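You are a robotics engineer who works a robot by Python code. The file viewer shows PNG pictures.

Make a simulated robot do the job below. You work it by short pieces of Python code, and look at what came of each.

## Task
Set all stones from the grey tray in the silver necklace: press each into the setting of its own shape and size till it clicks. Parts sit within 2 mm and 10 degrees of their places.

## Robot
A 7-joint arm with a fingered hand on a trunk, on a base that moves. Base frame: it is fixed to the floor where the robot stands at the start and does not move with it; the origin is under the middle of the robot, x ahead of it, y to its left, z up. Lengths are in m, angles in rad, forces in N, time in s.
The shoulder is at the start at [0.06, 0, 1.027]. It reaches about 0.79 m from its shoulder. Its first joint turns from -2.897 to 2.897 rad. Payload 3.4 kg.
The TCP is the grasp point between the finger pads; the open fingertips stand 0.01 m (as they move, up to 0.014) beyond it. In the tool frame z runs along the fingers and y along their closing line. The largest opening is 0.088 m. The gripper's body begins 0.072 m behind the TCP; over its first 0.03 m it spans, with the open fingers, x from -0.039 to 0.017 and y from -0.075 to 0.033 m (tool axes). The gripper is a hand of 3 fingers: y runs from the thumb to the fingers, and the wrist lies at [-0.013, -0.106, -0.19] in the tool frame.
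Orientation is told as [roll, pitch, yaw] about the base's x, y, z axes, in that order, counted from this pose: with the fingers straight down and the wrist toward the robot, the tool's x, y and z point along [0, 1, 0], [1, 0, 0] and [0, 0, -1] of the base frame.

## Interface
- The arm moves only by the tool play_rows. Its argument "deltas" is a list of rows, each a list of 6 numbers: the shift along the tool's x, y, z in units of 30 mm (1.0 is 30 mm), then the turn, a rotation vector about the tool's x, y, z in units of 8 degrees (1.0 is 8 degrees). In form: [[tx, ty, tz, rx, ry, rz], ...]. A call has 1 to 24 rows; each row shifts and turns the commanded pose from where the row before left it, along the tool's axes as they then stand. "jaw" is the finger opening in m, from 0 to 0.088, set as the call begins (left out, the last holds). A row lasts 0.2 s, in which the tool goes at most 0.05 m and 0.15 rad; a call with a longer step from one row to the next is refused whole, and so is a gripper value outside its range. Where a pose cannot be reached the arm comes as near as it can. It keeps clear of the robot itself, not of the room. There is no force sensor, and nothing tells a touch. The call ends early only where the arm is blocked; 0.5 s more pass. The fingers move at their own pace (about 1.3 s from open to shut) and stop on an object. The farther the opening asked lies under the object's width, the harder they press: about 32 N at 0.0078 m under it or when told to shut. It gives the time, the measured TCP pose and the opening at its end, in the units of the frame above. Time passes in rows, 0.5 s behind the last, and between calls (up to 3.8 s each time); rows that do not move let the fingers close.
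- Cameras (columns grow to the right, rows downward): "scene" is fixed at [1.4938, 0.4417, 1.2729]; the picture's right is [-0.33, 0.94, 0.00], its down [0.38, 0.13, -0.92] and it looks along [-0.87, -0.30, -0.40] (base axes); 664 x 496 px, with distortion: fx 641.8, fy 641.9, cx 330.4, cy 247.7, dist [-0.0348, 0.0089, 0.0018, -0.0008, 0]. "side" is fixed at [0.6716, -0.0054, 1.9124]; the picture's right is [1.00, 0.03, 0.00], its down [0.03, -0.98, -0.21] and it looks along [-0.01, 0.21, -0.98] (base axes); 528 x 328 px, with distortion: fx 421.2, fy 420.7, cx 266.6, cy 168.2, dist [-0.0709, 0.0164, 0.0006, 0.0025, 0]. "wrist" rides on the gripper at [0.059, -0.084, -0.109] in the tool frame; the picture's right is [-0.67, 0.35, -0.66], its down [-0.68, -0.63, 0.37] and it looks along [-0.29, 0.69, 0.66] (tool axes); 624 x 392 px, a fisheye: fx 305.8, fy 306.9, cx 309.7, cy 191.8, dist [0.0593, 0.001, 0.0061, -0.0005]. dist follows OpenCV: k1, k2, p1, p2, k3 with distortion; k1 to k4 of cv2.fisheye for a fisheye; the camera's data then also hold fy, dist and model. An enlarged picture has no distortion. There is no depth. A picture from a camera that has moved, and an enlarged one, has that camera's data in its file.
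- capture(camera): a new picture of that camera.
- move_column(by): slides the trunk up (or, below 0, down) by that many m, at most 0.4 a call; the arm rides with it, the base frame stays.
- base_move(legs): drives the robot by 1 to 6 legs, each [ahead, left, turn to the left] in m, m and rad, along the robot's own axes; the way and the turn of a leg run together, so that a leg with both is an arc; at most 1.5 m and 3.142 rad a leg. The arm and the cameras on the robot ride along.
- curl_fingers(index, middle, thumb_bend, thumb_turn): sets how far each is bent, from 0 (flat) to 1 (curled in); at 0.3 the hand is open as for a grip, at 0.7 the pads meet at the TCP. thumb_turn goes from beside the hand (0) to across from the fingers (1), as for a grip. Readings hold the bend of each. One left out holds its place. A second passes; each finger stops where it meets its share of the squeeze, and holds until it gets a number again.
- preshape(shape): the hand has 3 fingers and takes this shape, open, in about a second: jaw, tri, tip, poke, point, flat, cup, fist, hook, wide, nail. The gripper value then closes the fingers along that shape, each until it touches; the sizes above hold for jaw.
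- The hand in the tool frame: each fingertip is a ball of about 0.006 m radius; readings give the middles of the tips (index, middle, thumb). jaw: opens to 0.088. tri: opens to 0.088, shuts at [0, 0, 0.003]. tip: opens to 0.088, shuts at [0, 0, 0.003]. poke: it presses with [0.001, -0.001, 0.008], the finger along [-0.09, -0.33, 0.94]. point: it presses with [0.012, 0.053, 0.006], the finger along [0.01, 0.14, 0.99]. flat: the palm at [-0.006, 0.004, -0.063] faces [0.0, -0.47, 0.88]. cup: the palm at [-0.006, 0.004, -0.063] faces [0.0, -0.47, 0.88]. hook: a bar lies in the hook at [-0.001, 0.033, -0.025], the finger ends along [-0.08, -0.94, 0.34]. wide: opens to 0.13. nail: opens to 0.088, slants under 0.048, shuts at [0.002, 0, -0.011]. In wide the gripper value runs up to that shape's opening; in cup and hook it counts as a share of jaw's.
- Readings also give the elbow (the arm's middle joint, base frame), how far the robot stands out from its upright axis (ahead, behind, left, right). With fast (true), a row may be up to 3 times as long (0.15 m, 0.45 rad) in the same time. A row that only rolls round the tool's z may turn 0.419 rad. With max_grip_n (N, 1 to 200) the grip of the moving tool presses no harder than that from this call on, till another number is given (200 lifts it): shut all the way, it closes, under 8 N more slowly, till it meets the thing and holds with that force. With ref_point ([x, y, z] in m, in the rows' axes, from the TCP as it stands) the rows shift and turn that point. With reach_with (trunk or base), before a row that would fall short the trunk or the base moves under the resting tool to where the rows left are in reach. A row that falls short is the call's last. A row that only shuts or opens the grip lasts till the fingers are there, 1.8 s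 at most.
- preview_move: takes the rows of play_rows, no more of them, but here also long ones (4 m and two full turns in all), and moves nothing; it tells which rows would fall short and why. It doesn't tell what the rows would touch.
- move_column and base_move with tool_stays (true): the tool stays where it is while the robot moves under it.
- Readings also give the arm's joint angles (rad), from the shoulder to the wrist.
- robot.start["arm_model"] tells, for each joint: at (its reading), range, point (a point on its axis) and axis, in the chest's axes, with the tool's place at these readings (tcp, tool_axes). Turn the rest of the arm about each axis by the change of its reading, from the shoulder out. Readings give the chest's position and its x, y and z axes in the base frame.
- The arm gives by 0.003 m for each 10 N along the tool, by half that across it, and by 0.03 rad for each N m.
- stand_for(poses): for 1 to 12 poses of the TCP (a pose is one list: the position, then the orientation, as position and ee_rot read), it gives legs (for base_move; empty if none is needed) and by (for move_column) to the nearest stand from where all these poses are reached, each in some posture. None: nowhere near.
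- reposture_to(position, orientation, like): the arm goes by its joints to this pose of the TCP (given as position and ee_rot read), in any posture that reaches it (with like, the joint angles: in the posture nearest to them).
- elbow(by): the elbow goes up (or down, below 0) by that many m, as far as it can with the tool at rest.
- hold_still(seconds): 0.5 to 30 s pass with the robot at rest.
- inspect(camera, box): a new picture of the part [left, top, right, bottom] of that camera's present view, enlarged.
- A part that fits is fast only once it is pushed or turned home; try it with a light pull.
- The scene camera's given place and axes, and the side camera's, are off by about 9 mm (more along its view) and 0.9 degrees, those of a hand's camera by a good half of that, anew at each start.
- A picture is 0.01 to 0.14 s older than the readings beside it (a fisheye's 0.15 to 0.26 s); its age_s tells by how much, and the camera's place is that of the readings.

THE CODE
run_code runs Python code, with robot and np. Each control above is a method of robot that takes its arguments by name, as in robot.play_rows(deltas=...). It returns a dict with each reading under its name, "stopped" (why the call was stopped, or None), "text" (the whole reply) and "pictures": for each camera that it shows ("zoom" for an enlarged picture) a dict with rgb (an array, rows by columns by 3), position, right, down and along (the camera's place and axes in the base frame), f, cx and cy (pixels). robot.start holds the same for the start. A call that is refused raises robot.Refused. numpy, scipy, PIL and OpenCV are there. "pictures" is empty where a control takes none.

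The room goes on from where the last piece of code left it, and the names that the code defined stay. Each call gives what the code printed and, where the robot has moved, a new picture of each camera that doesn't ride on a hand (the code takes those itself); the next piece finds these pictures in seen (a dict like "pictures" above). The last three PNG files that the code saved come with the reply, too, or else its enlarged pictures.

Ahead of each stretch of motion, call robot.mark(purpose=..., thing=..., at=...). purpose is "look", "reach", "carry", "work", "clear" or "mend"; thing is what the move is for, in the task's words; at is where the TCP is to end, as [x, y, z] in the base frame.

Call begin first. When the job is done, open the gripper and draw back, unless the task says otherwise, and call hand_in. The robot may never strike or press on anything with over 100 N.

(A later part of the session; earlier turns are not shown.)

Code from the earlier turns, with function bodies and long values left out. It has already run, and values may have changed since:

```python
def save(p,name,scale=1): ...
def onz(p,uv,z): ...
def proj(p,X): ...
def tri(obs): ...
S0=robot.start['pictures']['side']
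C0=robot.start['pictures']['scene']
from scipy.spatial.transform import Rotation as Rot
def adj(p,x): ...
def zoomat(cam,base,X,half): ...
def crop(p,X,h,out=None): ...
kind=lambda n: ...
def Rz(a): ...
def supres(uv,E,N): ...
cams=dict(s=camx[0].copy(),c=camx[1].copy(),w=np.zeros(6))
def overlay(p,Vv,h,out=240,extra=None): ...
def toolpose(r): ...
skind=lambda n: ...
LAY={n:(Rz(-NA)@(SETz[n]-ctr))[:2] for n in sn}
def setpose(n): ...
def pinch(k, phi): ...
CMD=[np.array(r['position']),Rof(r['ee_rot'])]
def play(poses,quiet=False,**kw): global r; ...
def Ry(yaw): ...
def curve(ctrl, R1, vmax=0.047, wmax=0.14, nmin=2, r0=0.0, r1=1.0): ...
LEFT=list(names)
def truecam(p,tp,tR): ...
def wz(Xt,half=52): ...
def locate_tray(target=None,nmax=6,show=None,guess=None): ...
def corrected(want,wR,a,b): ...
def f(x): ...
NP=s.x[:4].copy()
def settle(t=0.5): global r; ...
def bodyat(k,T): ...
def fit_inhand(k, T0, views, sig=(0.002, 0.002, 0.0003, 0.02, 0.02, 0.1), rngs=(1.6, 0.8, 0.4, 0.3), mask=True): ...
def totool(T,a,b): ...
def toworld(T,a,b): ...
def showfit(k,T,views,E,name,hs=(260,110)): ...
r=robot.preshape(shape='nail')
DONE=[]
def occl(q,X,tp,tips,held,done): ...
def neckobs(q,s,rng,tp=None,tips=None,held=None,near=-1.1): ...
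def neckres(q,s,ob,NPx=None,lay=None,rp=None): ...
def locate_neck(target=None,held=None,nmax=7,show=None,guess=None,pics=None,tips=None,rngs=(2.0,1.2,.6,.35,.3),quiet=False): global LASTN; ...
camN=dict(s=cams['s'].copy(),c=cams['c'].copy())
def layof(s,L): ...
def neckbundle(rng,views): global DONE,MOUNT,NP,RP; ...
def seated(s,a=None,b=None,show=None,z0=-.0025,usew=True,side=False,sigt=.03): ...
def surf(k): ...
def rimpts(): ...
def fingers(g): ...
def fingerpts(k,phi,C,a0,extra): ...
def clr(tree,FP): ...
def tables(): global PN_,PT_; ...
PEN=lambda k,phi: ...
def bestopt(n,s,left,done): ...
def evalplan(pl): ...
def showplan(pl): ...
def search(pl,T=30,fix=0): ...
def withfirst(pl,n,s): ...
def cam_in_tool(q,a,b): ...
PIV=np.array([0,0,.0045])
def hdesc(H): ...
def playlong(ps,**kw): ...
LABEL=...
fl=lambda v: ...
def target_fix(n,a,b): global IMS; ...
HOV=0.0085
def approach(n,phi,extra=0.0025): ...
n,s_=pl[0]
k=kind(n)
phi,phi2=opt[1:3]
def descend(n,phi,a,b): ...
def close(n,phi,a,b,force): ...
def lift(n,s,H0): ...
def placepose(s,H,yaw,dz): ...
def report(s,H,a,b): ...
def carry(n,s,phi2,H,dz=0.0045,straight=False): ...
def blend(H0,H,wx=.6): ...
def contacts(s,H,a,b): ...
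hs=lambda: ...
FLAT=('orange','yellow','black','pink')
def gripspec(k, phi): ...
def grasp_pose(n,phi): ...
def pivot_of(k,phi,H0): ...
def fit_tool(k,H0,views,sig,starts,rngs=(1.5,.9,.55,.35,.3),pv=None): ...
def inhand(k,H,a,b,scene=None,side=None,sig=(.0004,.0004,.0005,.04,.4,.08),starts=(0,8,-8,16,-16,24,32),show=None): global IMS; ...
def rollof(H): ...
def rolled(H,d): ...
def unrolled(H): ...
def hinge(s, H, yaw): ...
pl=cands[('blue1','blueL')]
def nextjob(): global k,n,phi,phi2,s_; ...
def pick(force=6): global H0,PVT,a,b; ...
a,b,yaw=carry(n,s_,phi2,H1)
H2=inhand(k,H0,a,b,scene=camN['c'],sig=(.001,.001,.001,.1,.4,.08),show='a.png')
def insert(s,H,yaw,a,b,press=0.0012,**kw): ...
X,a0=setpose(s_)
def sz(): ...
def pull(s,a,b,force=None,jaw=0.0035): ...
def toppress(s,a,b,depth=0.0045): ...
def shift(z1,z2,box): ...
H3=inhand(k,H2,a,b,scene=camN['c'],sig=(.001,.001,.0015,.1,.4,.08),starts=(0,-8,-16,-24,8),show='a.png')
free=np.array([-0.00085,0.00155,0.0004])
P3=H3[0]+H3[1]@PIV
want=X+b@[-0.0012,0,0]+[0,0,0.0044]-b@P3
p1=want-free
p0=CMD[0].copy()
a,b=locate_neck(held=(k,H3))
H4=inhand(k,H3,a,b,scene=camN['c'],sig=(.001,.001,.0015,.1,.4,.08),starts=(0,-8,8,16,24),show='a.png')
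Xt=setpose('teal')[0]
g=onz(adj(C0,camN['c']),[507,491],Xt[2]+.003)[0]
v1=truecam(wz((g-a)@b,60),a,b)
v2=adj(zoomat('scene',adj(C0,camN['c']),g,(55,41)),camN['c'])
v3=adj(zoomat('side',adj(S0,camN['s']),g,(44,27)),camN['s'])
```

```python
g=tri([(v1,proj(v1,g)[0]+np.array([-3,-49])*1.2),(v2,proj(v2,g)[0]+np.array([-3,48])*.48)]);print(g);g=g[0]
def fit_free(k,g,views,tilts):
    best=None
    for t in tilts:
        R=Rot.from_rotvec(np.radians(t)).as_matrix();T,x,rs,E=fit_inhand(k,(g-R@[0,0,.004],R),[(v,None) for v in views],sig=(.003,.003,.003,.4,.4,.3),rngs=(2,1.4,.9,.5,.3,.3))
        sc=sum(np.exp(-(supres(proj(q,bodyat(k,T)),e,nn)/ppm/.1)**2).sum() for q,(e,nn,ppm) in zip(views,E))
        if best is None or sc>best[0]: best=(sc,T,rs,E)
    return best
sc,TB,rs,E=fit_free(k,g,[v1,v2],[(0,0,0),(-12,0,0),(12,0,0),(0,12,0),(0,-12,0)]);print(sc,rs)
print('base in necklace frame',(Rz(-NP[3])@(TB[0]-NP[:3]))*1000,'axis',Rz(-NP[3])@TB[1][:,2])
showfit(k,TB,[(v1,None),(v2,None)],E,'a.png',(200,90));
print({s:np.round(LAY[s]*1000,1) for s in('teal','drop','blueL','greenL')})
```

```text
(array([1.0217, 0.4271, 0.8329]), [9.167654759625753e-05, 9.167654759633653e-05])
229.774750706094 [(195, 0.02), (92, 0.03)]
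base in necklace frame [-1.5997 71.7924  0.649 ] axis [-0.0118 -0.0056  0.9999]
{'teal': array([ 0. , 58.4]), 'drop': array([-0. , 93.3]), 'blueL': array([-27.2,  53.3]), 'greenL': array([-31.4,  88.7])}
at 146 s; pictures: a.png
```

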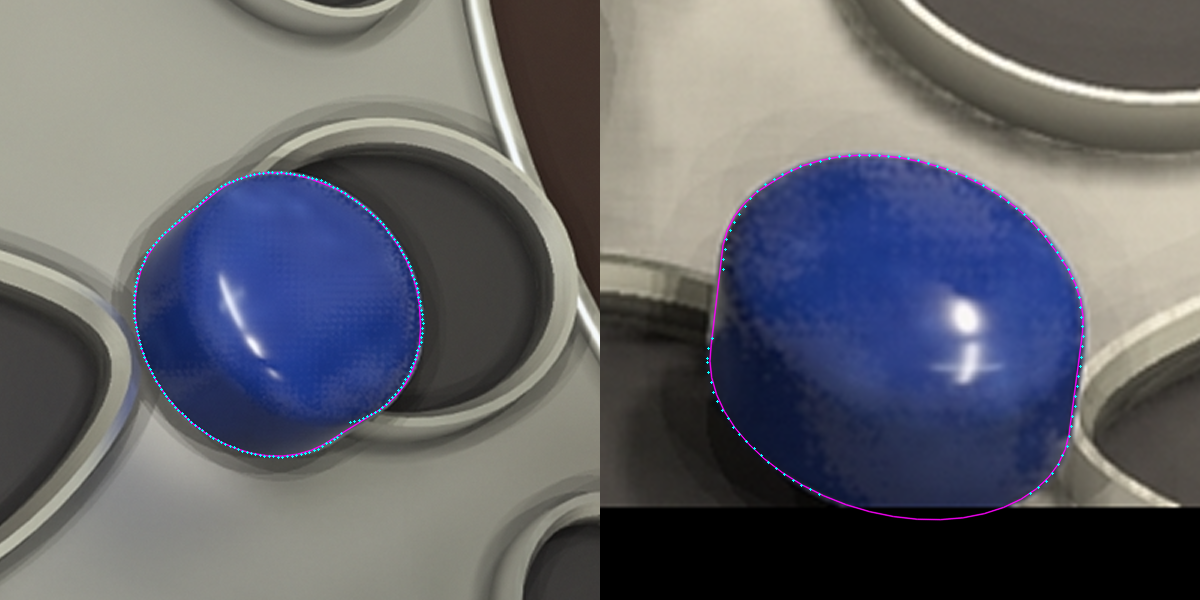

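```python
wR=Ry(yaw);want=TB[0]+[0,0,-0.0013]-wR@[0.0012,-0.0014,0];tgt=want+[0,0,HOV]-free
robot.mark(purpose='mend',thing='blue round stone (slipped onto the next rim)',at=fl(want))
ps_=curve([CMD[0]+[0,0,.018],tgt+[0,0,.006],tgt],wR,vmax=.012);print([np.round((p-tgt)*1000) for p,_ in ps_])
play(ps_,jaw=0.0196);settle()
a,b=locate_neck(held=(k,totool(TB,*toolpose(r))));print('to go',np.round((want-a)*1000,2),r['fingertips'])
PVT=None;Hs=inhand(k,totool(TB,a,b),a,b,sig=(.0005,.0005,.0002,.02,.02,.01),starts=(0,),show='a.png');print((toworld(Hs,a,b)[0]-TB[0])*1000)
```

```text
[array([-21., -30.,  -5.]), array([-17., -24.,   1.]), array([-11., -16.,   4.]), array([-5., -7.,  4.]), array([-1., -1.,  2.]), array([0., 0., 0.])]
t 147.5 pos [1.0241 0.4247 0.8356] err mm [ 1.1  1.  -1.2] rot mrad [-3.  5. -0.] gap 0.0205 tips [0.0024, 0.0161, -0.0112] [0.0023, -0.0167, -0.0124]  {"joints allow a turn about the tool's z of": [0.175, 0.0]}
neck fix: vision-reading mm [-2.23  0.08  0.74] mrad [-3.7  1.6  2.8] vision-cmd [-1.18  0.89 -0.35] [-5.4  4.3  0.4] {'teal': (101, 0.03), 'drop': (160, 0.05), 'blueR': (133, 0.04), 'greenL': (75, 0.05), 'greenR': (167, 0.02), 'blackR': (125, 0.04), 'triL': (131, 0.07)}
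to go [ 0.33  0.66 -7.75] [[0.0024, 0.0161, -0.0112], [-0.0073, -0.0037, -0.0409], [0.0023, -0.0167, -0.0124]]
in hand: pivot mm [ 1.86 -1.58  1.92] base z 6.42 roll -1.2 pitch -0.4 yaw 39.8 pivot shift [-0.02  0.   -0.03] [(137, 0.02)] 125
[ 0.0119 -0.0272  0.0253]
at 148 s; pictures: scene, side, a.png
```

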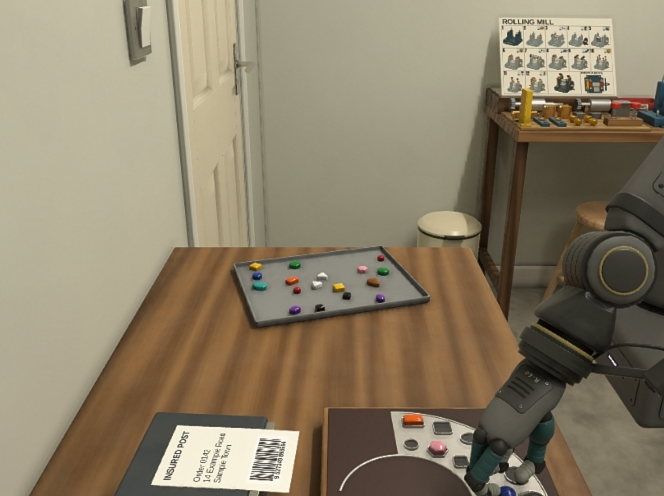

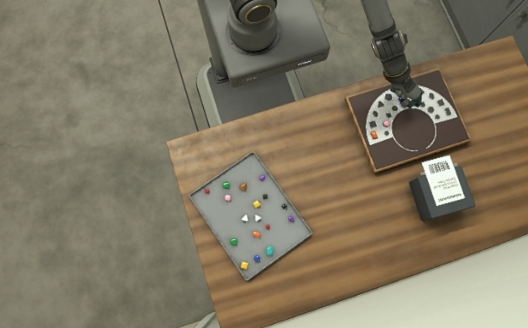

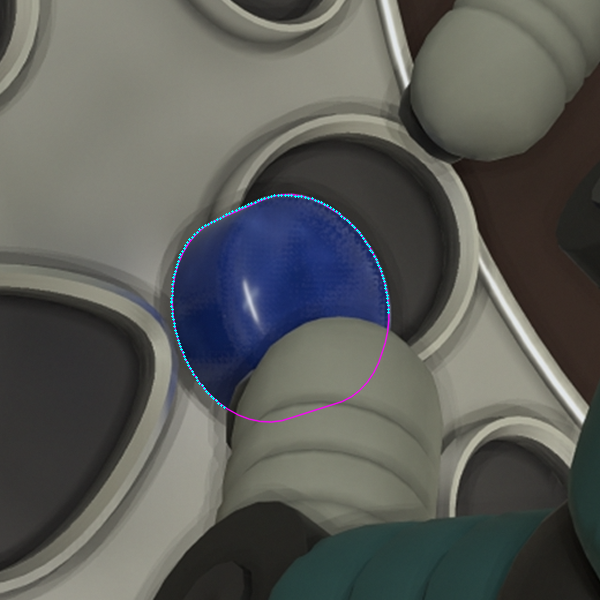

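```python
tp_,tR_=corrected(want,wR,a,b);dz=CMD[0][2]-tp_[2]
play([(tp_+[0,0,dz*f],tR_) for f in(.7,.3,.06,0)]);settle()
a,b=locate_neck(held=(k,totool(TB,*toolpose(r))));print('to go',np.round(b.T@(want-a)*1000,2))
Hs=inhand(k,totool(TB,a,b),a,b,sig=(.0005,.0005,.0002,.02,.02,.01),starts=(0,))
d=want-a
if np.abs(d).max()<.0004: play([(CMD[0],CMD[1])],jaw=0.0,max_grip_n=6)
else: play([(CMD[0]+d,CMD[1])]*4,jaw=0.0,max_grip_n=6)
settle()
a,b=locate_neck(held=(k,totool(TB,*toolpose(r))));print(r['finger_gap'],r['fingertips'])
H0=inhand(k,totool(TB,a,b),a,b,scene=camN['c'],sig=(.001,.001,.0005,.1,.2,.01),starts=(0,8,-8),show='a.png')
```

```text
t 149.1 pos [1.0218 0.4253 0.8272] err mm [-1.6  0.9 -1.8] rot mrad [-5.  3. -0.] gap 0.0205 tips [0.0024, 0.0161, -0.0112] [0.0023, -0.0167, -0.0124]  {"joints allow a turn about the tool's z of": [0.0, 0.0]}
neck fix: vision-reading mm [ 0.03 -0.3   1.87] mrad [-3.   0.7  4.3] vision-cmd [-1.44  0.64  0.14] [-8.8  1.4  0.3] {'teal': (53, 0.04), 'drop': (124, 0.05), 'blueR': (132, 0.04), 'greenL': (68, 0.06), 'greenR': (166, 0.03), 'triL': (131, 0.04), 'blackR': (126, 0.05)}
to go [0.36 0.04 0.48]
in hand: pivot mm [ 1.5  -1.34 -5.37] base z -0.87 roll -0.7 pitch -0.1 yaw 39.9 pivot shift [ 0.   -0.01 -0.05] [(146, 0.03)] 122
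t 151.4 pos [1.0238 0.4265 0.8281] err mm [ 0.2  1.9 -0.5] rot mrad [-6.  1. -4.] gap 0.0111 tips [0.0035, 0.0096, -0.0109] [0.0021, -0.0145, -0.0118]  {"joints allow a turn about the tool's z of": [0.0, 0.0]}
neck fix: vision-reading mm [-1.25 -0.73  0.55] mrad [-1.4 -0.1  4.8] vision-cmd [-1.09  1.16  0.1 ] [-7.2  0.6  0.8] {'drop': (103, 0.04), 'blueR': (134, 0.04), 'greenR': (167, 0.03), 'greenL': (82, 0.06), 'blackR': (125, 0.04), 'triL': (131, 0.03), 'triR': (131, 0.05)}
0.0111 [[0.0035, 0.0096, -0.0109], [-0.0074, -0.0022, -0.049], [0.0021, -0.0145, -0.0118]]
in hand: pivot mm [ 2.04 -1.58 -5.79] base z -1.29 roll 0.0 pitch 0.6 yaw 39.8 pivot shift [ 1.52 -0.26  0.05] [(117, 0.03)] 97
at 152 s; pictures: scene, side, a.png
```

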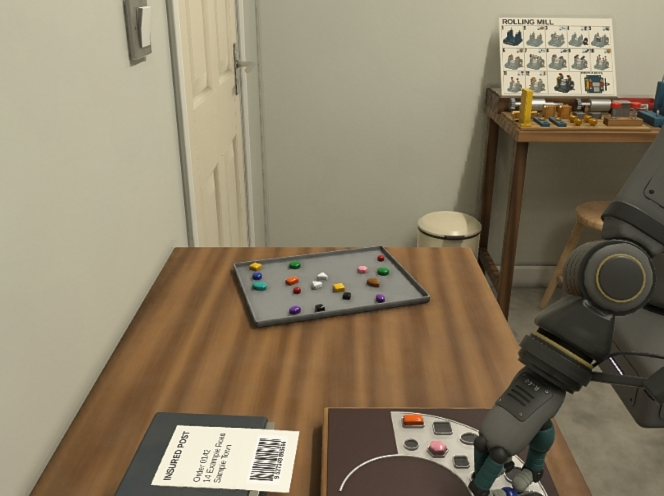

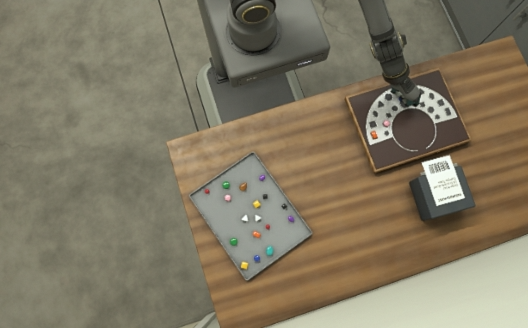

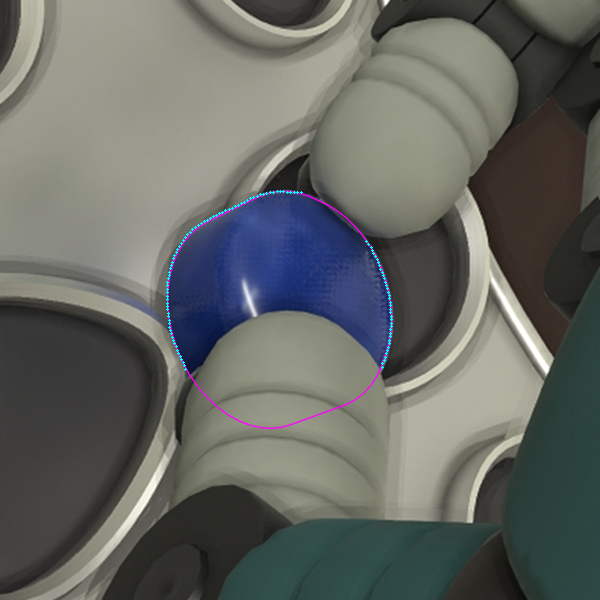

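```python
PVT=H0[0]+H0[1]@PIV+[-.0005,0,0]
want,wR=placepose(s_,H0,yaw,0.003);tgt=want-np.array([-0.0009,0.0014,0.0004])
robot.mark(purpose='carry',thing=LABEL[k],at=fl(want-[0,0,.005]))
play(curve([CMD[0]+[0,0,.012],tgt+[0,0,.008],tgt],wR,vmax=.010),max_grip_n=12);settle()
a,b=locate_neck(held=(k,H0));print(r['finger_gap'],r['fingertips'])
Hw=inhand(k,H0,a,b,sig=(.001,.0003,.001,.06,.3,.08),starts=(0,10,-10,20));report(s_,Hw,a,b)
H2=inhand(k,H0,a,b,scene=camN['c'],sig=(.001,.001,.001,.1,.4,.08),starts=(0,10,-10,20),show='a.png');report(s_,H2,a,b);
```

```text
t 153.5 pos [1.0048 0.3981 0.8305] err mm [-0.3  1.2 -0.2] rot mrad [-0. -4. -4.] gap 0.009 tips [0.0024, 0.0095, -0.0093] [0.0029, -0.0123, -0.0113]  {"joints allow a turn about the tool's z of": [0.0, 0.0]}
neck fix: vision-reading mm [-1.28 -0.47  0.2 ] mrad [-2.9  0.9  3.3] vision-cmd [-1.37  0.83  0.15] [-3.3 -2.7 -1.1] {'blueL': (30, 0.08), 'teal': (170, 0.03), 'greenL': (170, 0.03), 'triL': (105, 0.03), 'drop': (180, 0.04), 'blueR': (134, 0.03), 'ovalL': (130, 0.04)}
0.009 [[0.0024, 0.0095, -0.0093], [-0.0074, -0.0022, -0.049], [0.0029, -0.0123, -0.0113]]
in hand: pivot mm [ 2.26 -1.6  -5.45] base z -0.96 roll 3.0 pitch 1.8 yaw 39.8 pivot shift [ 0.23 -0.03  0.31] [(95, 0.02)] 86
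stone vs blueL (tool x,y; height) mm [-0.49 -0.05  2.45] yaw 0
in hand: pivot mm [ 2.13 -1.23 -4.99] base z -0.50 roll 3.9 pitch 1.4 yaw 39.8 pivot shift [0.09 0.35 0.76] [(94, 0.03), (68, 0.04)] 127
stone vs blueL (tool x,y; height) mm [-0.59  0.34  1.99] yaw 0
at 154 s; pictures: scene, side, a.png
```

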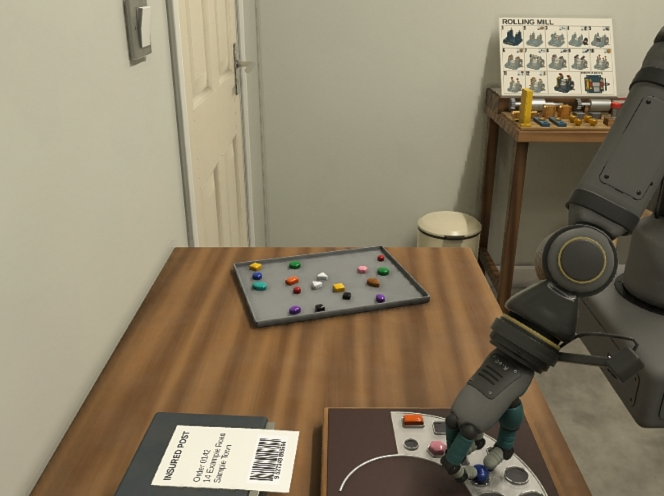

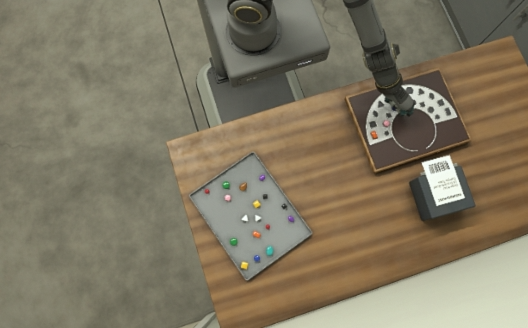

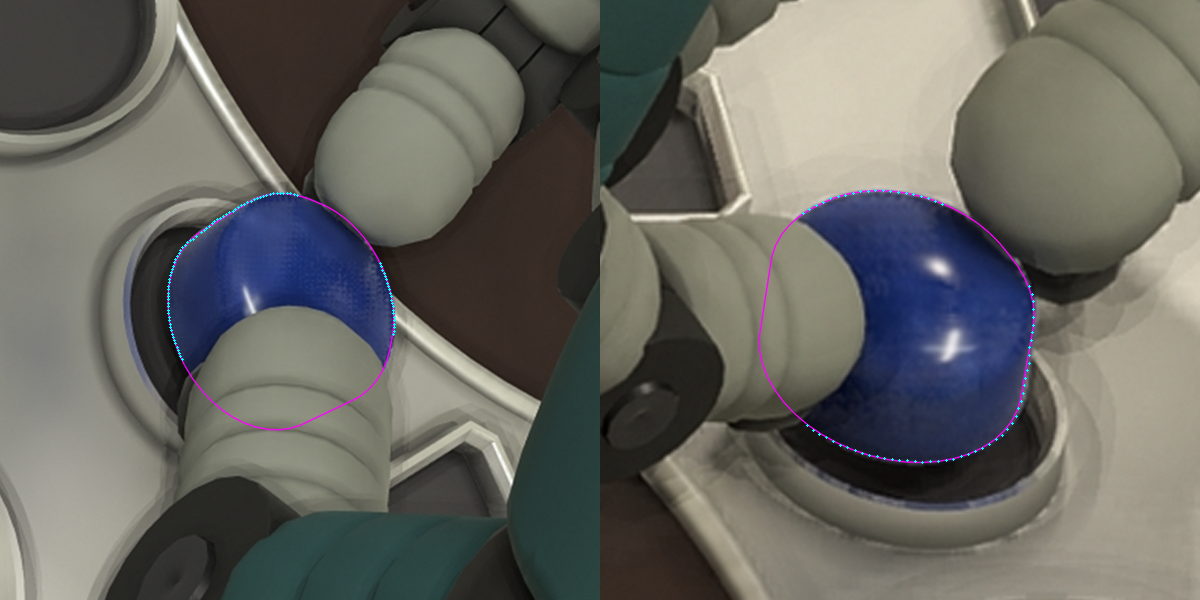

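```python
a,b=insert(s_,H2,yaw,a,b,press=0.0045)
x=seated(s_,a,b,show='a.png',z0=-.002);print(r['fingertips'])
```

```text
t 155.7 pos [1.0047 0.3984 0.8257] err mm [-0.5  0.8  3.6] rot mrad [-4. -2. -1.] gap 0.0107 tips [0.0025, 0.0103, -0.0109] [0.0022, -0.0149, -0.0124]  {"joints allow a turn about the tool's z of": [0.0, 0.0]}
neck fix: vision-reading mm [-0.66 -0.17  0.13] mrad [-2.3 -0.5  0.9] vision-cmd [-1.18  0.66  3.78] [-6.4 -2.6 -0.5] {'blueL': (17, 0.14), 'teal': (173, 0.04), 'greenL': (155, 0.02), 'triL': (89, 0.02), 'drop': (178, 0.06), 'blueR': (135, 0.03), 'ovalL': (130, 0.05)}
TCP over rim -3.51 err in tool [-0.    0.25  0.87] 0.0107
seated blueL mm [ 0.02 -0.01 -2.22] rot deg [-0.2 -0.1 -0.1] [(59, 0.02), (29, 0.04)]
[[0.0025, 0.0103, -0.0109], [-0.0074, -0.0022, -0.049], [0.0022, -0.0149, -0.0124]]
at 156 s; pictures: scene, side, a.png
```

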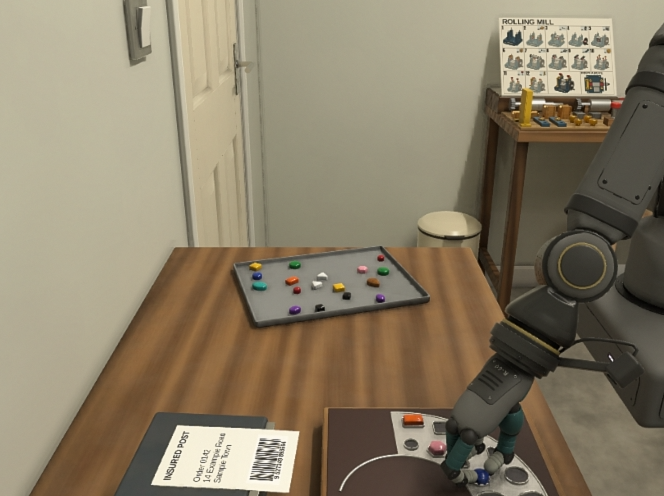

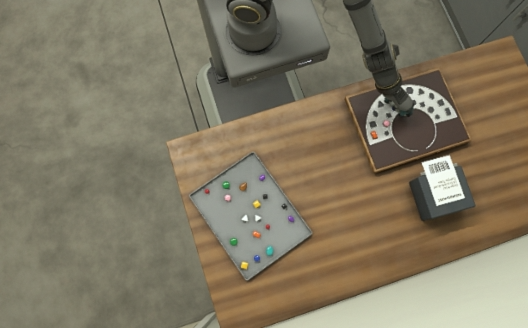

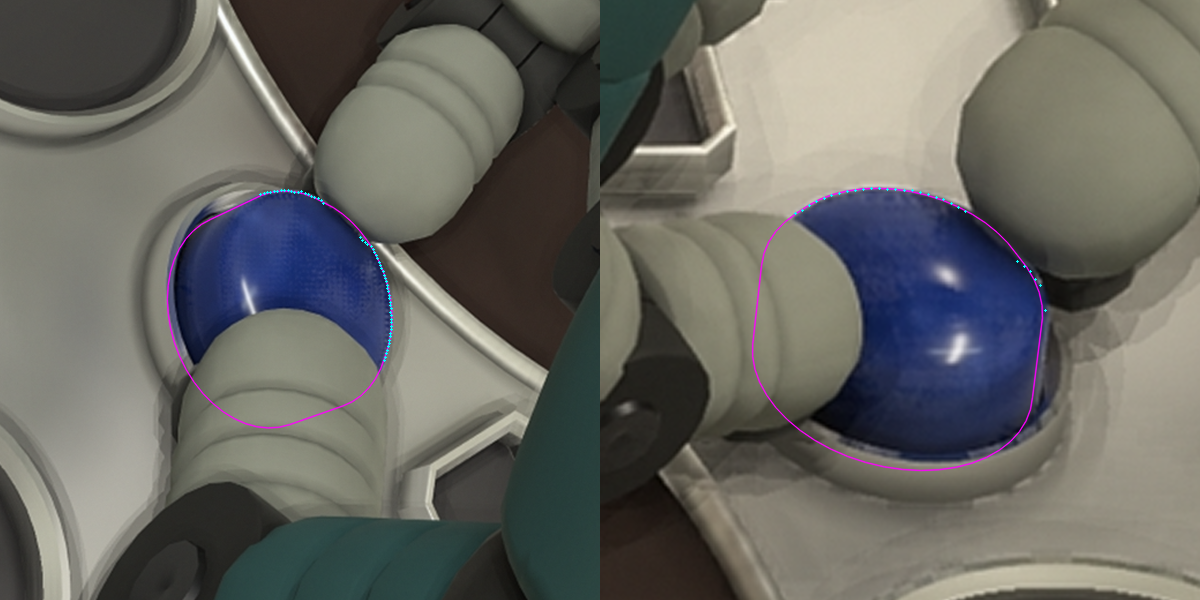

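```python
def pull(s,a,force=None):
    X,a0=setpose(s);pre=max(0,(a-CMD[0])[2]-0.0004);p0=CMD[0].copy();top=X[2]+0.0027-a[2]+pre
    robot.mark(purpose='work',thing='light pull on the '+LABEL[skind(s)],at=fl(p0+[0,0,top]))
    zs_=[pre]+list(np.linspace(pre+.0015,top,3))
    play([(p0+[0,0,z],CMD[1]) for z in zs_],**(dict(max_grip_n=force) if force else {}));settle()
    a,b=locate_neck(held=(skind(s),totool((X-[0,0,.0021],Rz(a0)),*toolpose(r))));print('TCP over rim',round((a-X)[2]*1000,2),'gap',r['finger_gap'],r['fingertips'])
    return a,b
def lookset(s,a,b,name='a.png'):
    X,a0=setpose(s);B=bodyat(skind(s),(X-[0,0,.00215],Rz(a0)));ims=[overlay(truecam(wz((X+[0,0,.002]-a)@b),a,b),B,260,450)]
    if proj(adj(C0,camN['c']),X)[0][1]<490: ims.append(overlay(adj(zoomat('scene',adj(C0,camN['c']),X,(55,41)),camN['c']),B,110,450))
    if name: save(np.hstack(ims),name)
    return ims
a,b=pull(s_,a);lookset(s_,a,b);
```

```text
t 157.5 pos [1.0054 0.3977 0.8323] err mm [0.2 0.1 0.7] rot mrad [-2.  2. -1.] gap 0.0002 tips [0.0032, 0.0033, -0.0112] [0.0021, -0.0072, -0.0122]  {"joints allow a turn about the tool's z of": [0.0, 0.0]}
neck fix: vision-reading mm [-1.25  0.62  0.06] mrad [-3.1 -0.   1.2] vision-cmd [-1.17  0.76  0.62] [-4.7  2.4 -0.2] {'teal': (173, 0.04), 'greenL': (169, 0.04), 'triL': (131, 0.04), 'drop': (178, 0.04), 'blueR': (134, 0.05), 'ovalL': (130, 0.05), 'greenR': (167, 0.04)}
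TCP over rim 2.92 gap 0.0002 [[0.005, 0.0035, -0.0099], [-0.0072, -0.0026, -0.0417], [0.0019, -0.0055, -0.0122]]
at 158 s; pictures: scene, side, a.png
```

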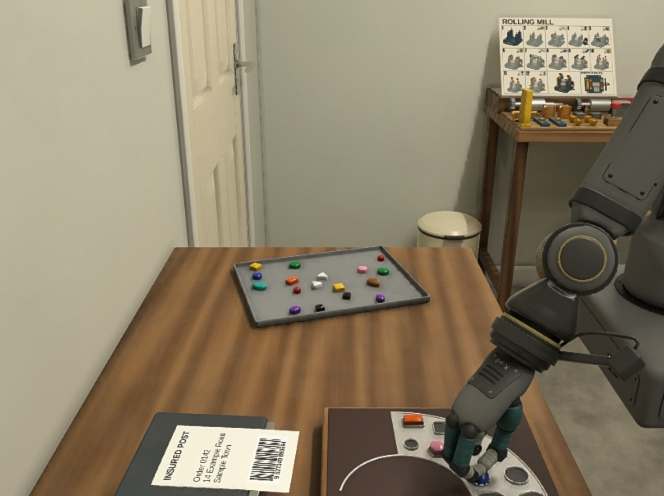

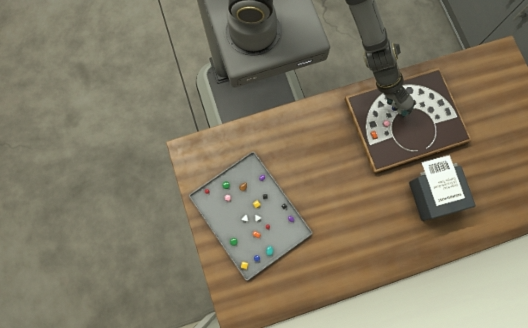

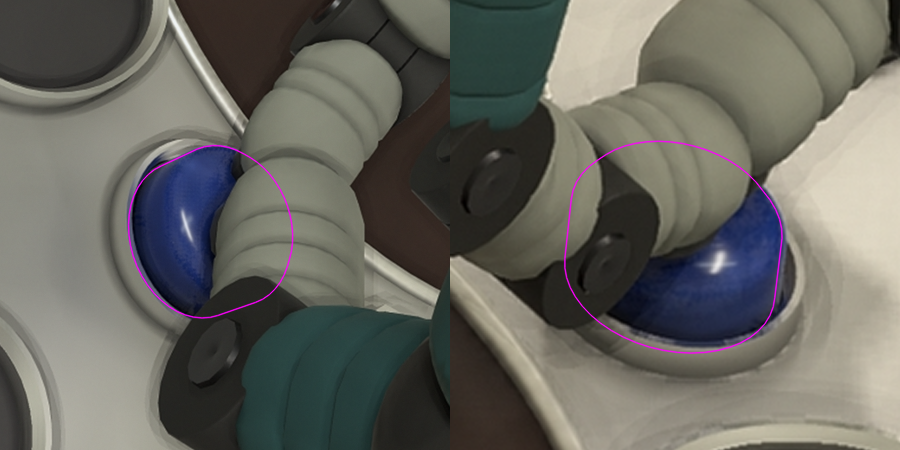

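```python
DONE.append('blueL')
def gripspec(k,phi):
    if k in FLAT and not(k=='yellow' and phi%90): return -0.0008,-0.0013,-0.0012
    if k=='white': return 0.0,-0.0013,-0.0012
    if k=='yellow': return 0.0015,-0.0019,0.0012
    return 0.0009,-0.0019,None
def pivot_of(k,phi,H0):
    gx,gz,xp=gripspec(k,phi);c=H0[0]+H0[1]@np.r_[pinch(k,phi)[0],0]
    return np.array([xp if xp is not None else c[0]-0.0005,c[1],H0[0][2]-0.0047])
GY=-0.0004
def lift(n,s,H0):
    robot.mark(purpose='carry',thing=LABEL[kind(n)],at=fl(setpose(s)[0]))
    play([(CMD[0]+[0,0,dz],CMD[1]) for dz in(.003,.010,.015)],max_grip_n=12);settle();print(r['finger_gap'],r['fingertips'])
    return locate_tray(None) if len(LEFT)>2 else toolpose(r)
tables();pl=[p for p in pl if p[0] in LEFT];pl=search(withfirst(pl,'black1','blackL'),10,1);showplan(pl)
nextjob()
if pick():
    LEFT.remove(n);a,b=lift(n,s_,H0)
    Hw=inhand(k,H0,a,b,sig=(.001,.0003,.001,.06,.3,.08),starts=(0,10,-10,20))
    H1=inhand(k,H0,a,b,scene=cams['c'],sig=(.001,.001,.001,.1,.4,.08),starts=(0,10,-10,20),show='a.png')
```

```text
48.4 cost phi phi2 y1 y2 d1 d2 c1 c2
black1 blackL [  0.99 270.   270.   -13.5    0.03   0.35   0.35  18.25  99.  ]
teal teal [  6.54 180.   180.   -25.07   0.03   0.49   0.38   1.03  99.  ]
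brown drop [  6.29 270.   270.    37.76 -89.97   0.39   0.51  22.67  99.  ]
yellow1 sqR [  2.18 270.   270.    18.19   0.03   0.4    0.48  63.09  99.  ]
orange2 rectR [  3.67 270.   270.   -47.96  90.03   0.45   0.51   3.53  99.  ]
yellow2 sqL [  7.89 315.   315.    14.12  45.03   0.55   0.31   1.65  99.  ]
white2 triL [  2.01 300.   180.    13.53   0.03   0.43   0.32   3.29  99.  ]
green1 greenL [  0.95 255.   300.   -35.17  30.03   0.32   0.31   3.02   3.55]
blue2 blueR [  0.38 270.   300.   -20.17  30.03   0.5    0.37   2.9   99.  ]
pink1 hexR [  0.94 240.   300.   -34.97  30.03   0.35   0.43  32.63  99.  ]
black2 blackR [  2.35 270.   270.    22.77   0.03   0.41   0.43   2.77  99.  ]
green2 greenR [  0.31 285.   300.    -5.16  30.03   0.48   0.36   9.32  99.  ]
white1 triR [  1.26 180.   180.   -33.52   0.03   0.4    0.42  56.44  99.  ]
purple2 ovalL [  6.61   0.   180.    29.62   0.03   0.45   0.31   8.99  99.  ]
red2 redL [  0.31 285.   300.    -5.16  30.03   0.43   0.35  44.84   3.05]
purple1 ovalR [  2.94 270.   270.    25.    90.03   0.34   0.45   9.6    3.66]
red1 redR [  2.8  225.   255.   -65.17 -14.97   0.36   0.5    4.65   2.33]
black1 blackL [  0.99 270.   270.   -13.5    0.03   0.35   0.35  18.25  99.  ]
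14 rows; every row is in reach
t 161.9 pos [0.662  0.1487 0.8124] err mm [1.5 0.1 0.6] rot mrad [-1.  7.  2.] gap 0.0123 tips [0.0022, 0.0136, -0.0099] [0.002, -0.0127, -0.0124]  {"joints allow a turn about the tool's z of": [5.934, -2.793]}
tray fix: vision-reading mm [-0.97  1.55  0.16] mrad [0.3 0.  0.1] vision-cmd [0.67 1.8  0.77] [-0.5  7.   2.5] {'purple1': 0.08, 'black2': 0.1, 'brown': 0.05, 'purple2': 0.03, 'pink1': 0.08, 'teal': 0.04, 'black1': 0.09}
target black1 shift mm/deg [-0.04 -0.06 -1.32] [(71, 0.04)] 48
to go [-0.07 -1.1  -9.07]
t 163.5 pos [0.6629 0.1489 0.802 ] err mm [ 2.6  1.5 -0.7] rot mrad [2. 5. 2.] gap 0.0123 tips [0.0022, 0.0136, -0.0099] [0.002, -0.0127, -0.0124]  {"joints allow a turn about the tool's z of": [5.934, -2.793]}
tray fix: vision-reading mm [-2.28 -0.28  0.83] mrad [0.  0.8 0.2] vision-cmd [0.28 1.14 0.11] [1.8 6.  2.2] {'purple1': 0.07, 'black2': 0.09, 'brown': 0.04, 'purple2': 0.03, 'pink1': 0.07, 'teal': 0.03, 'black1': 0.1}
to go [0.39 0.66 0.66] in tool [ 0.45 -0.62 -0.66]
target black1 shift mm/deg [0.08 0.16 0.03] [(107, 0.08)] 53
t 165.3 pos [0.6613 0.1496 0.8031] err mm [ 0.5  1.4 -0.3] rot mrad [2. 5. 2.] gap 0.008 tips [0.0025, 0.0082, -0.01] [0.001, -0.0106, -0.0128]  {"joints allow a turn about the tool's z of": [5.934, -2.793]}
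0.0079 [[0.0025, 0.0082, -0.01], [-0.0075, -0.0037, -0.0484], [0.001, -0.0106, -0.0128]]
tray fix: vision-reading mm [-0.36 -0.81  0.55] mrad [-0.2  0.6  0.4] vision-cmd [0.12 0.6  0.27] [1.6 5.8 2.5] {'purple1': 0.07, 'black2': 0.08, 'brown': 0.04, 'purple2': 0.04, 'pink1': 0.06, 'teal': 0.03}
TCP height -1.14
target black1 shift mm/deg [ 0.34 -0.93 -0.03] [(52, 0.09)] 25
pivot mm [-0.33  0.03 -5.64] base z -1.14 roll 0.1 pitch -0.1 yaw 90.0
t 166.9 pos [0.6627 0.1482 0.8173] err mm [ 1.9  0.  -1.1] rot mrad [2. 5. 2.] gap 0.0064 tips [0.0025, 0.0082, -0.01] [0.003, -0.0099, -0.0117]  {"joints allow a turn about the tool's z of": [5.934, -2.793]}
0.0064 [[0.0025, 0.0082, -0.01], [-0.0067, -0.0009, -0.0491], [0.003, -0.0099, -0.0117]]
tray fix: vision-reading mm [-1.15  1.05  1.38] mrad [-0.2  0.4  0.5] vision-cmd [0.63 1.05 0.2 ] [1.6 5.6 2.5] {'purple1': 0.08, 'black2': 0.1, 'brown': 0.05, 'purple2': 0.04, 'pink1': 0.07, 'teal': 0.01}
in hand: pivot mm [ 0.39  0.04 -4.92] base z -0.44 roll 4.5 pitch 0.0 yaw 90.3 pivot shift [0.74 0.01 0.65] [(59, 0.05)] 34
in hand: pivot mm [ 0.53 -0.09 -5.06] base z -0.58 roll 6.5 pitch 0.4 yaw 90.8 pivot shift [ 0.9  -0.1   0.49] [(61, 0.05), (31, 0.11)] 48
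at 167 s; pictures: scene, side, b.png, a.png
```

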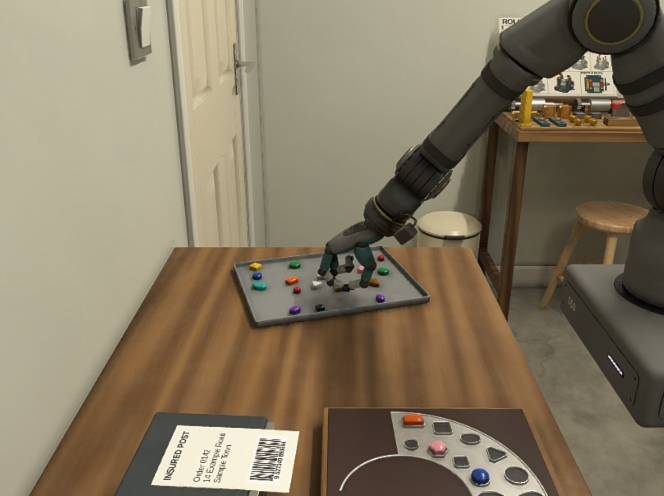

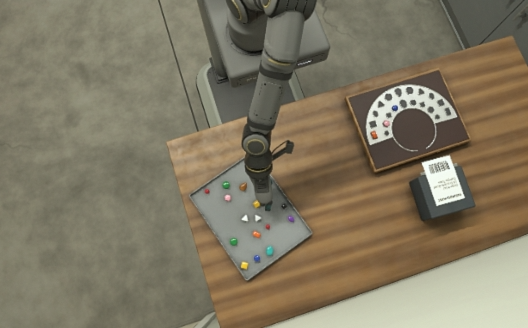

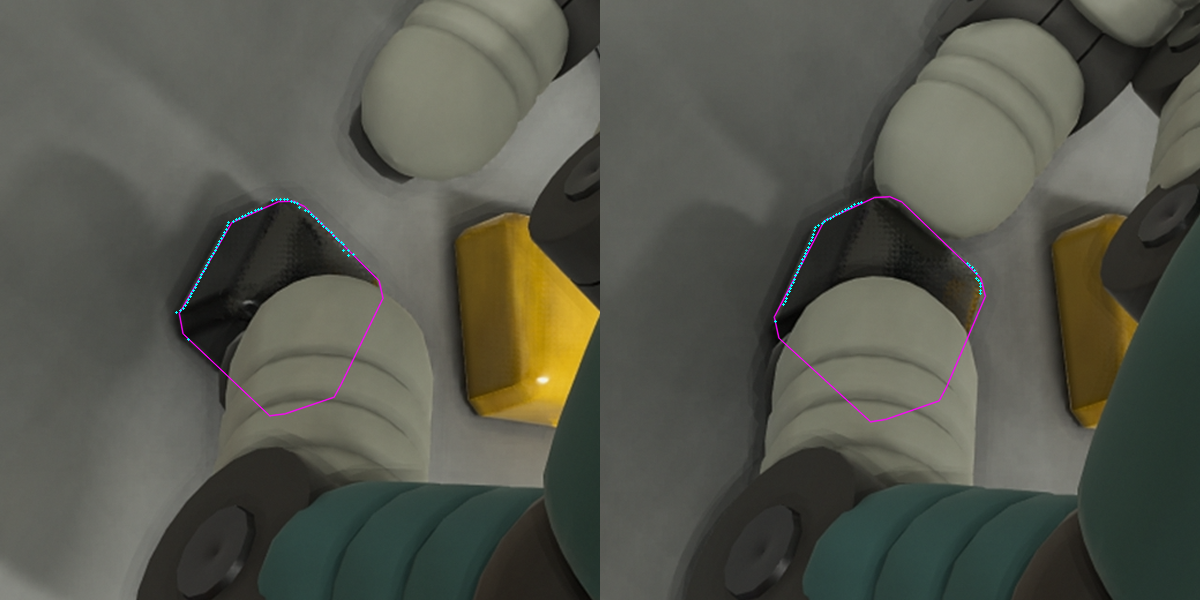

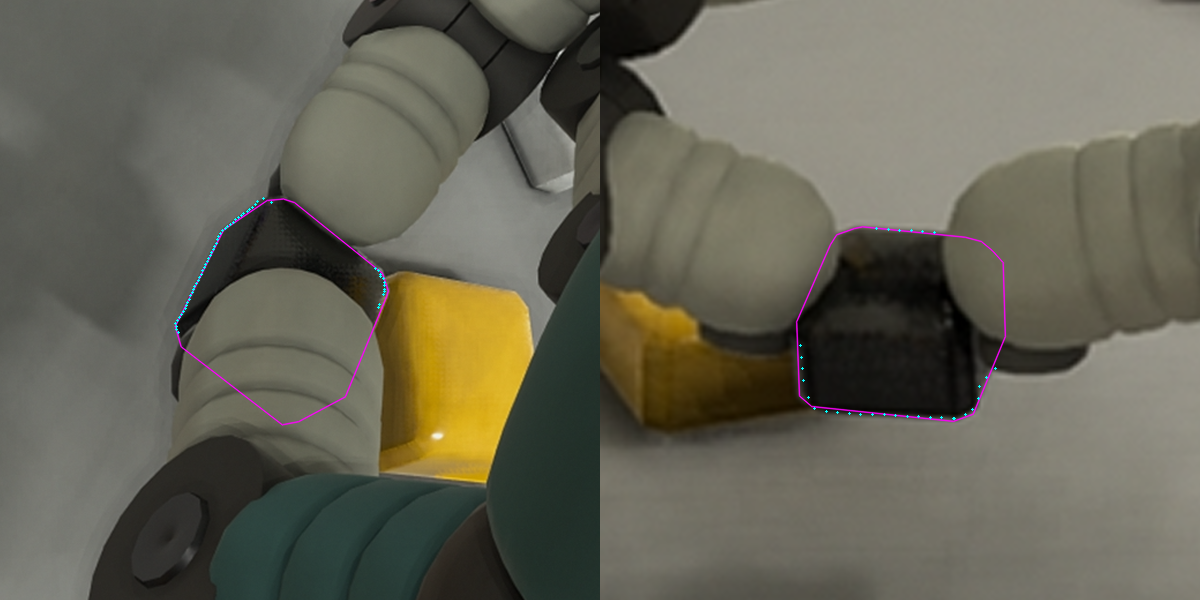

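```python
OFFN=np.array([-0.0009,0.0011,0.0004])
a,b,yaw=carry(n,s_,phi2,H1,dz=0.005)
PVT=pivot_of(k,phi,unrolled(H1))
Hw=inhand(k,H1,a,b,sig=(.001,.0003,.0006,.06,.3,.08),starts=(0,10,-10,20));report(s_,Hw,a,b)
H2=inhand(k,H1,a,b,scene=camN['c'],sig=(.001,.0006,.001,.06,.3,.08),starts=(0,10,-10,20),show='a.png');report(s_,H2,a,b);print(r['fingertips'])
```

```text
13 rows; every row is in reach
t 171.2 pos [0.9885 0.3796 0.8322] err mm [ 0.4  0.5 -1. ] rot mrad [-4.  6. -3.] gap 0.006 tips [0.0025, 0.0082, -0.01] [0.0022, -0.0104, -0.0118]  {"joints allow a turn about the tool's z of": [0.0, -0.349]}
neck fix: vision-reading mm [-1.13  0.52  1.1 ] mrad [-2.7 -0.   1. ] vision-cmd [-0.85  0.96  0.12] [-6.9  5.9 -1.5] {'ovalL': (45, 0.07), 'triL': (139, 0.04), 'blueL': (36, 0.11), 'greenL': (170, 0.04), 'teal': (180, 0.05), 'drop': (192, 0.07), 'blueR': (134, 0.04)}
gap 0.006 joints [-1.929, 0.99, -1.265, 2.075, 1.033, 0.421, 0.159]
in hand: pivot mm [ 0.77  0.04 -5.36] base z -0.88 roll 5.4 pitch 0.3 yaw 90.9 pivot shift [ 0.23  0.12 -0.27] [(51, 0.1)] 23
stone vs blackL (tool x,y; height) mm [0.14 0.29 5.  ] yaw 0.0
in hand: pivot mm [ 0.91  0.13 -5.7 ] base z -1.21 roll 3.9 pitch 2.1 yaw 94.0 pivot shift [ 0.36  0.32 -0.56] [(49, 0.02), (47, 0.08)] 60
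stone vs blackL (tool x,y; height) mm [0.25 0.34 5.29] yaw 3.2
[[0.0025, 0.0082, -0.01], [-0.0067, -0.0009, -0.0491], [0.0022, -0.0104, -0.0118]]
at 172 s; pictures: scene, side, a.png
```

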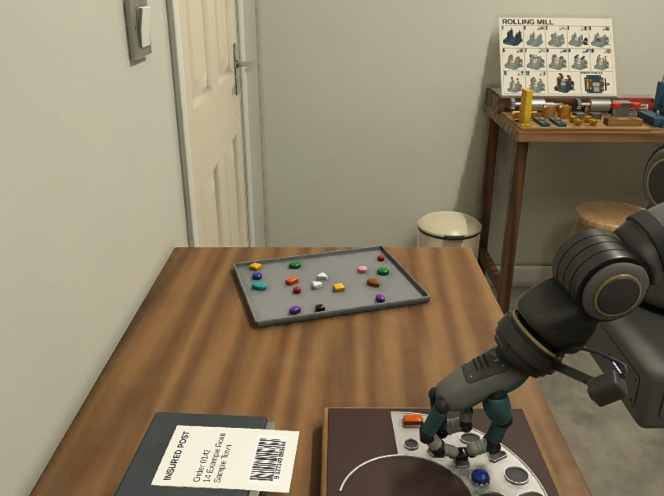

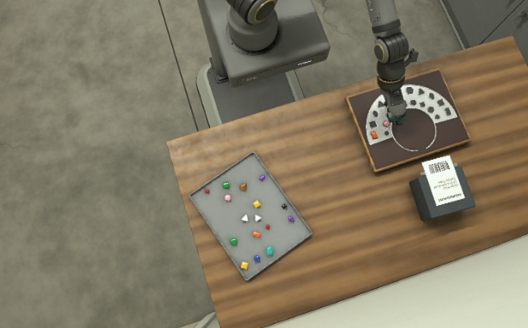

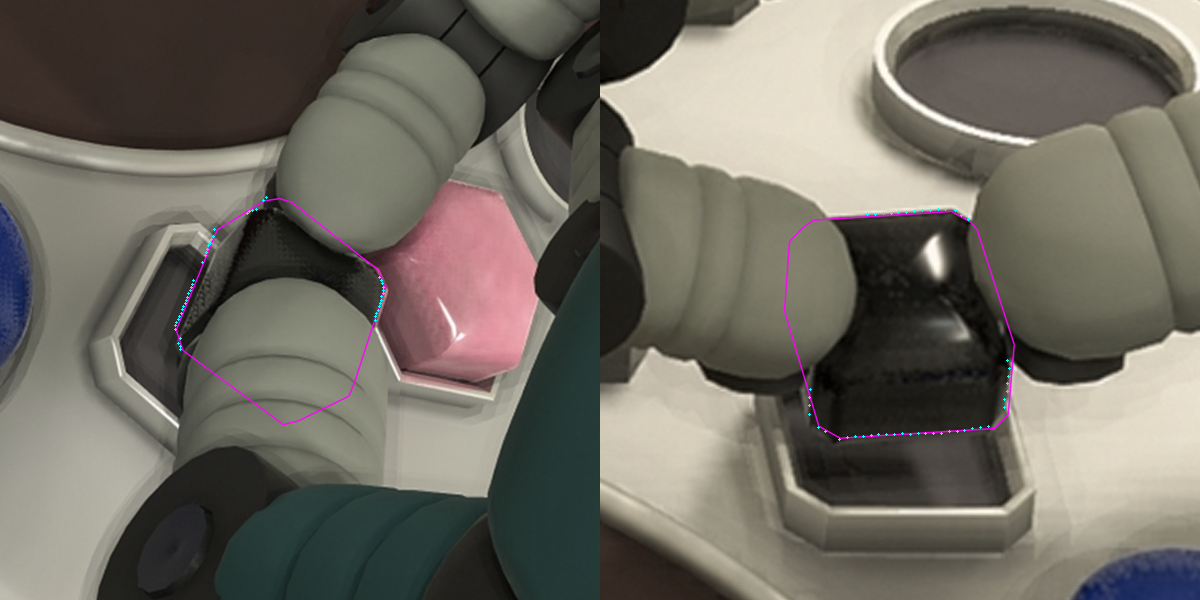

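```python
import inspect as _i
a,b=insert(s_,H2,yaw,a,b,press=0.0045)
x=seated(s_,a,b,show='a.png',z0=-.002)
```

```text
t 173.4 pos [0.9899 0.3791 0.825 ] err mm [ 2.2 -0.2  3.7] rot mrad [-5. -2.  3.] gap 0.0077 tips [0.0032, 0.0095, -0.0112] [0.0011, -0.0115, -0.0117]  {"joints allow a turn about the tool's z of": [0.175, -0.175]}
neck fix: vision-reading mm [-2.3   0.82  0.58] mrad [-3.5  2.   0.1] vision-cmd [-0.23  0.6   4.2 ] [-8.8  0.3  2.7] {'triL': (102, 0.05), 'blueL': (39, 0.09), 'teal': (178, 0.02), 'greenL': (170, 0.05), 'drop': (189, 0.04), 'blueR': (136, 0.04), 'greenR': (171, 0.03)}
TCP over rim -3.86 err in tool [0.49 0.52 0.42] 0.0078
seated blackL mm [ 0.02 -0.02 -2.11] rot deg [0.1 0.3 0.2] [(38, 0.03), (21, 0.02)]
at 174 s; pictures: scene, side, a.png
```

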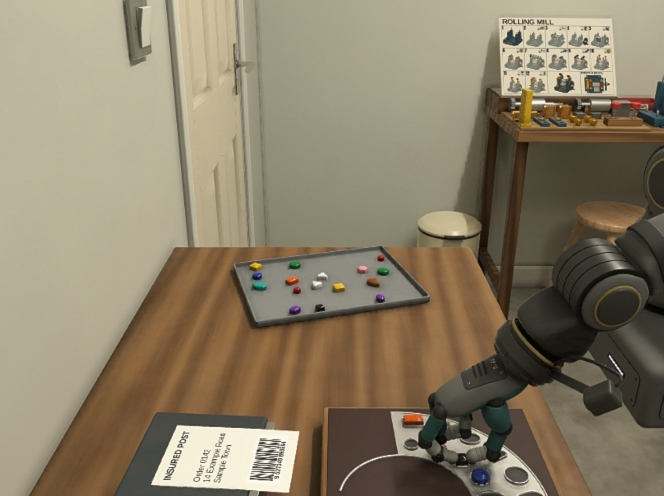

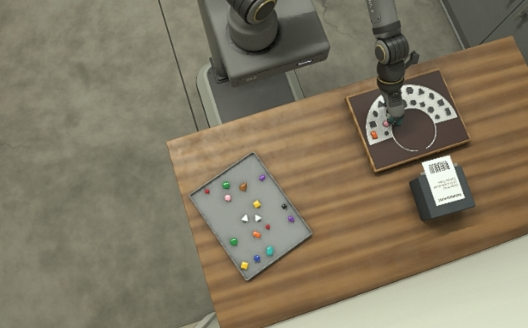

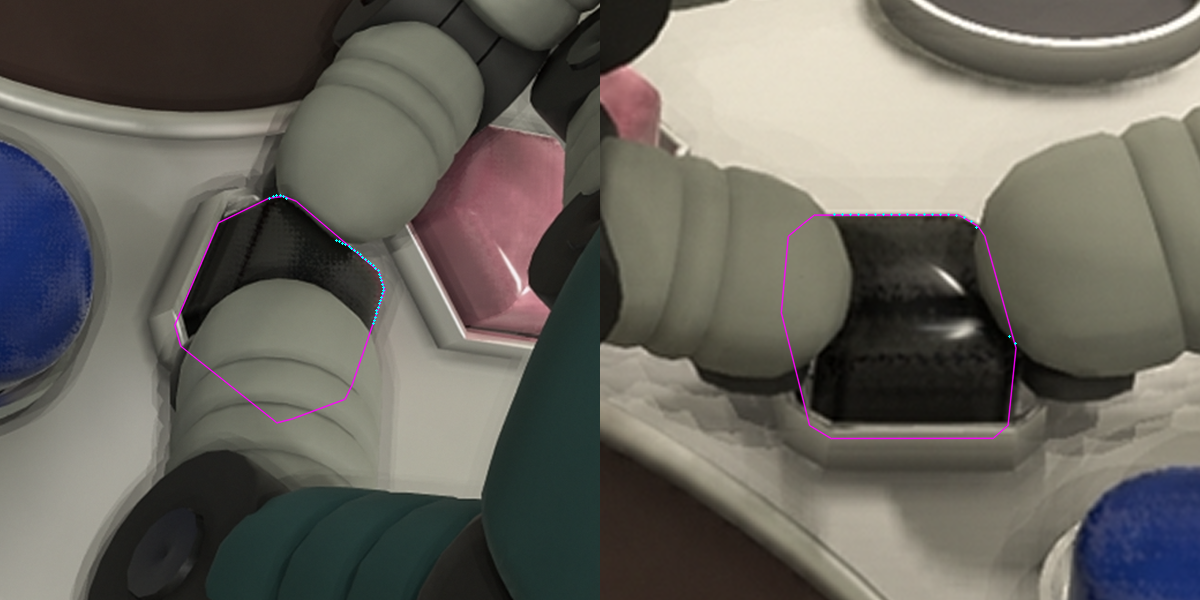

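```python
a,b=pull(s_,a)
ims=lookset(s_,a,b)
```

```text
t 175.3 pos [0.9866 0.3809 0.8318] err mm [-1.1  1.6  0.2] rot mrad [-2.  5.  3.] gap 0.0 tips [0.0042, 0.0036, -0.0113] [0.0018, -0.006, -0.012]  {"joints allow a turn about the tool's z of": [0.0, -0.349]}
neck fix: vision-reading mm [ 0.24 -0.47  0.61] mrad [-2.7  0.5  0.3] vision-cmd [-0.79  1.02  0.67] [-4.5  5.1  2.9] {'ovalL': (55, 0.04), 'triL': (158, 0.05), 'blueL': (39, 0.08), 'greenL': (170, 0.04), 'teal': (178, 0.05), 'drop': (189, 0.05), 'blueR': (136, 0.04)}
TCP over rim 2.97 gap 0.0 [[0.0027, 0.0036, -0.0096], [-0.0068, -0.0029, -0.0418], [0.0021, -0.0056, -0.0123]]
at 176 s; pictures: scene, side, a.png
```

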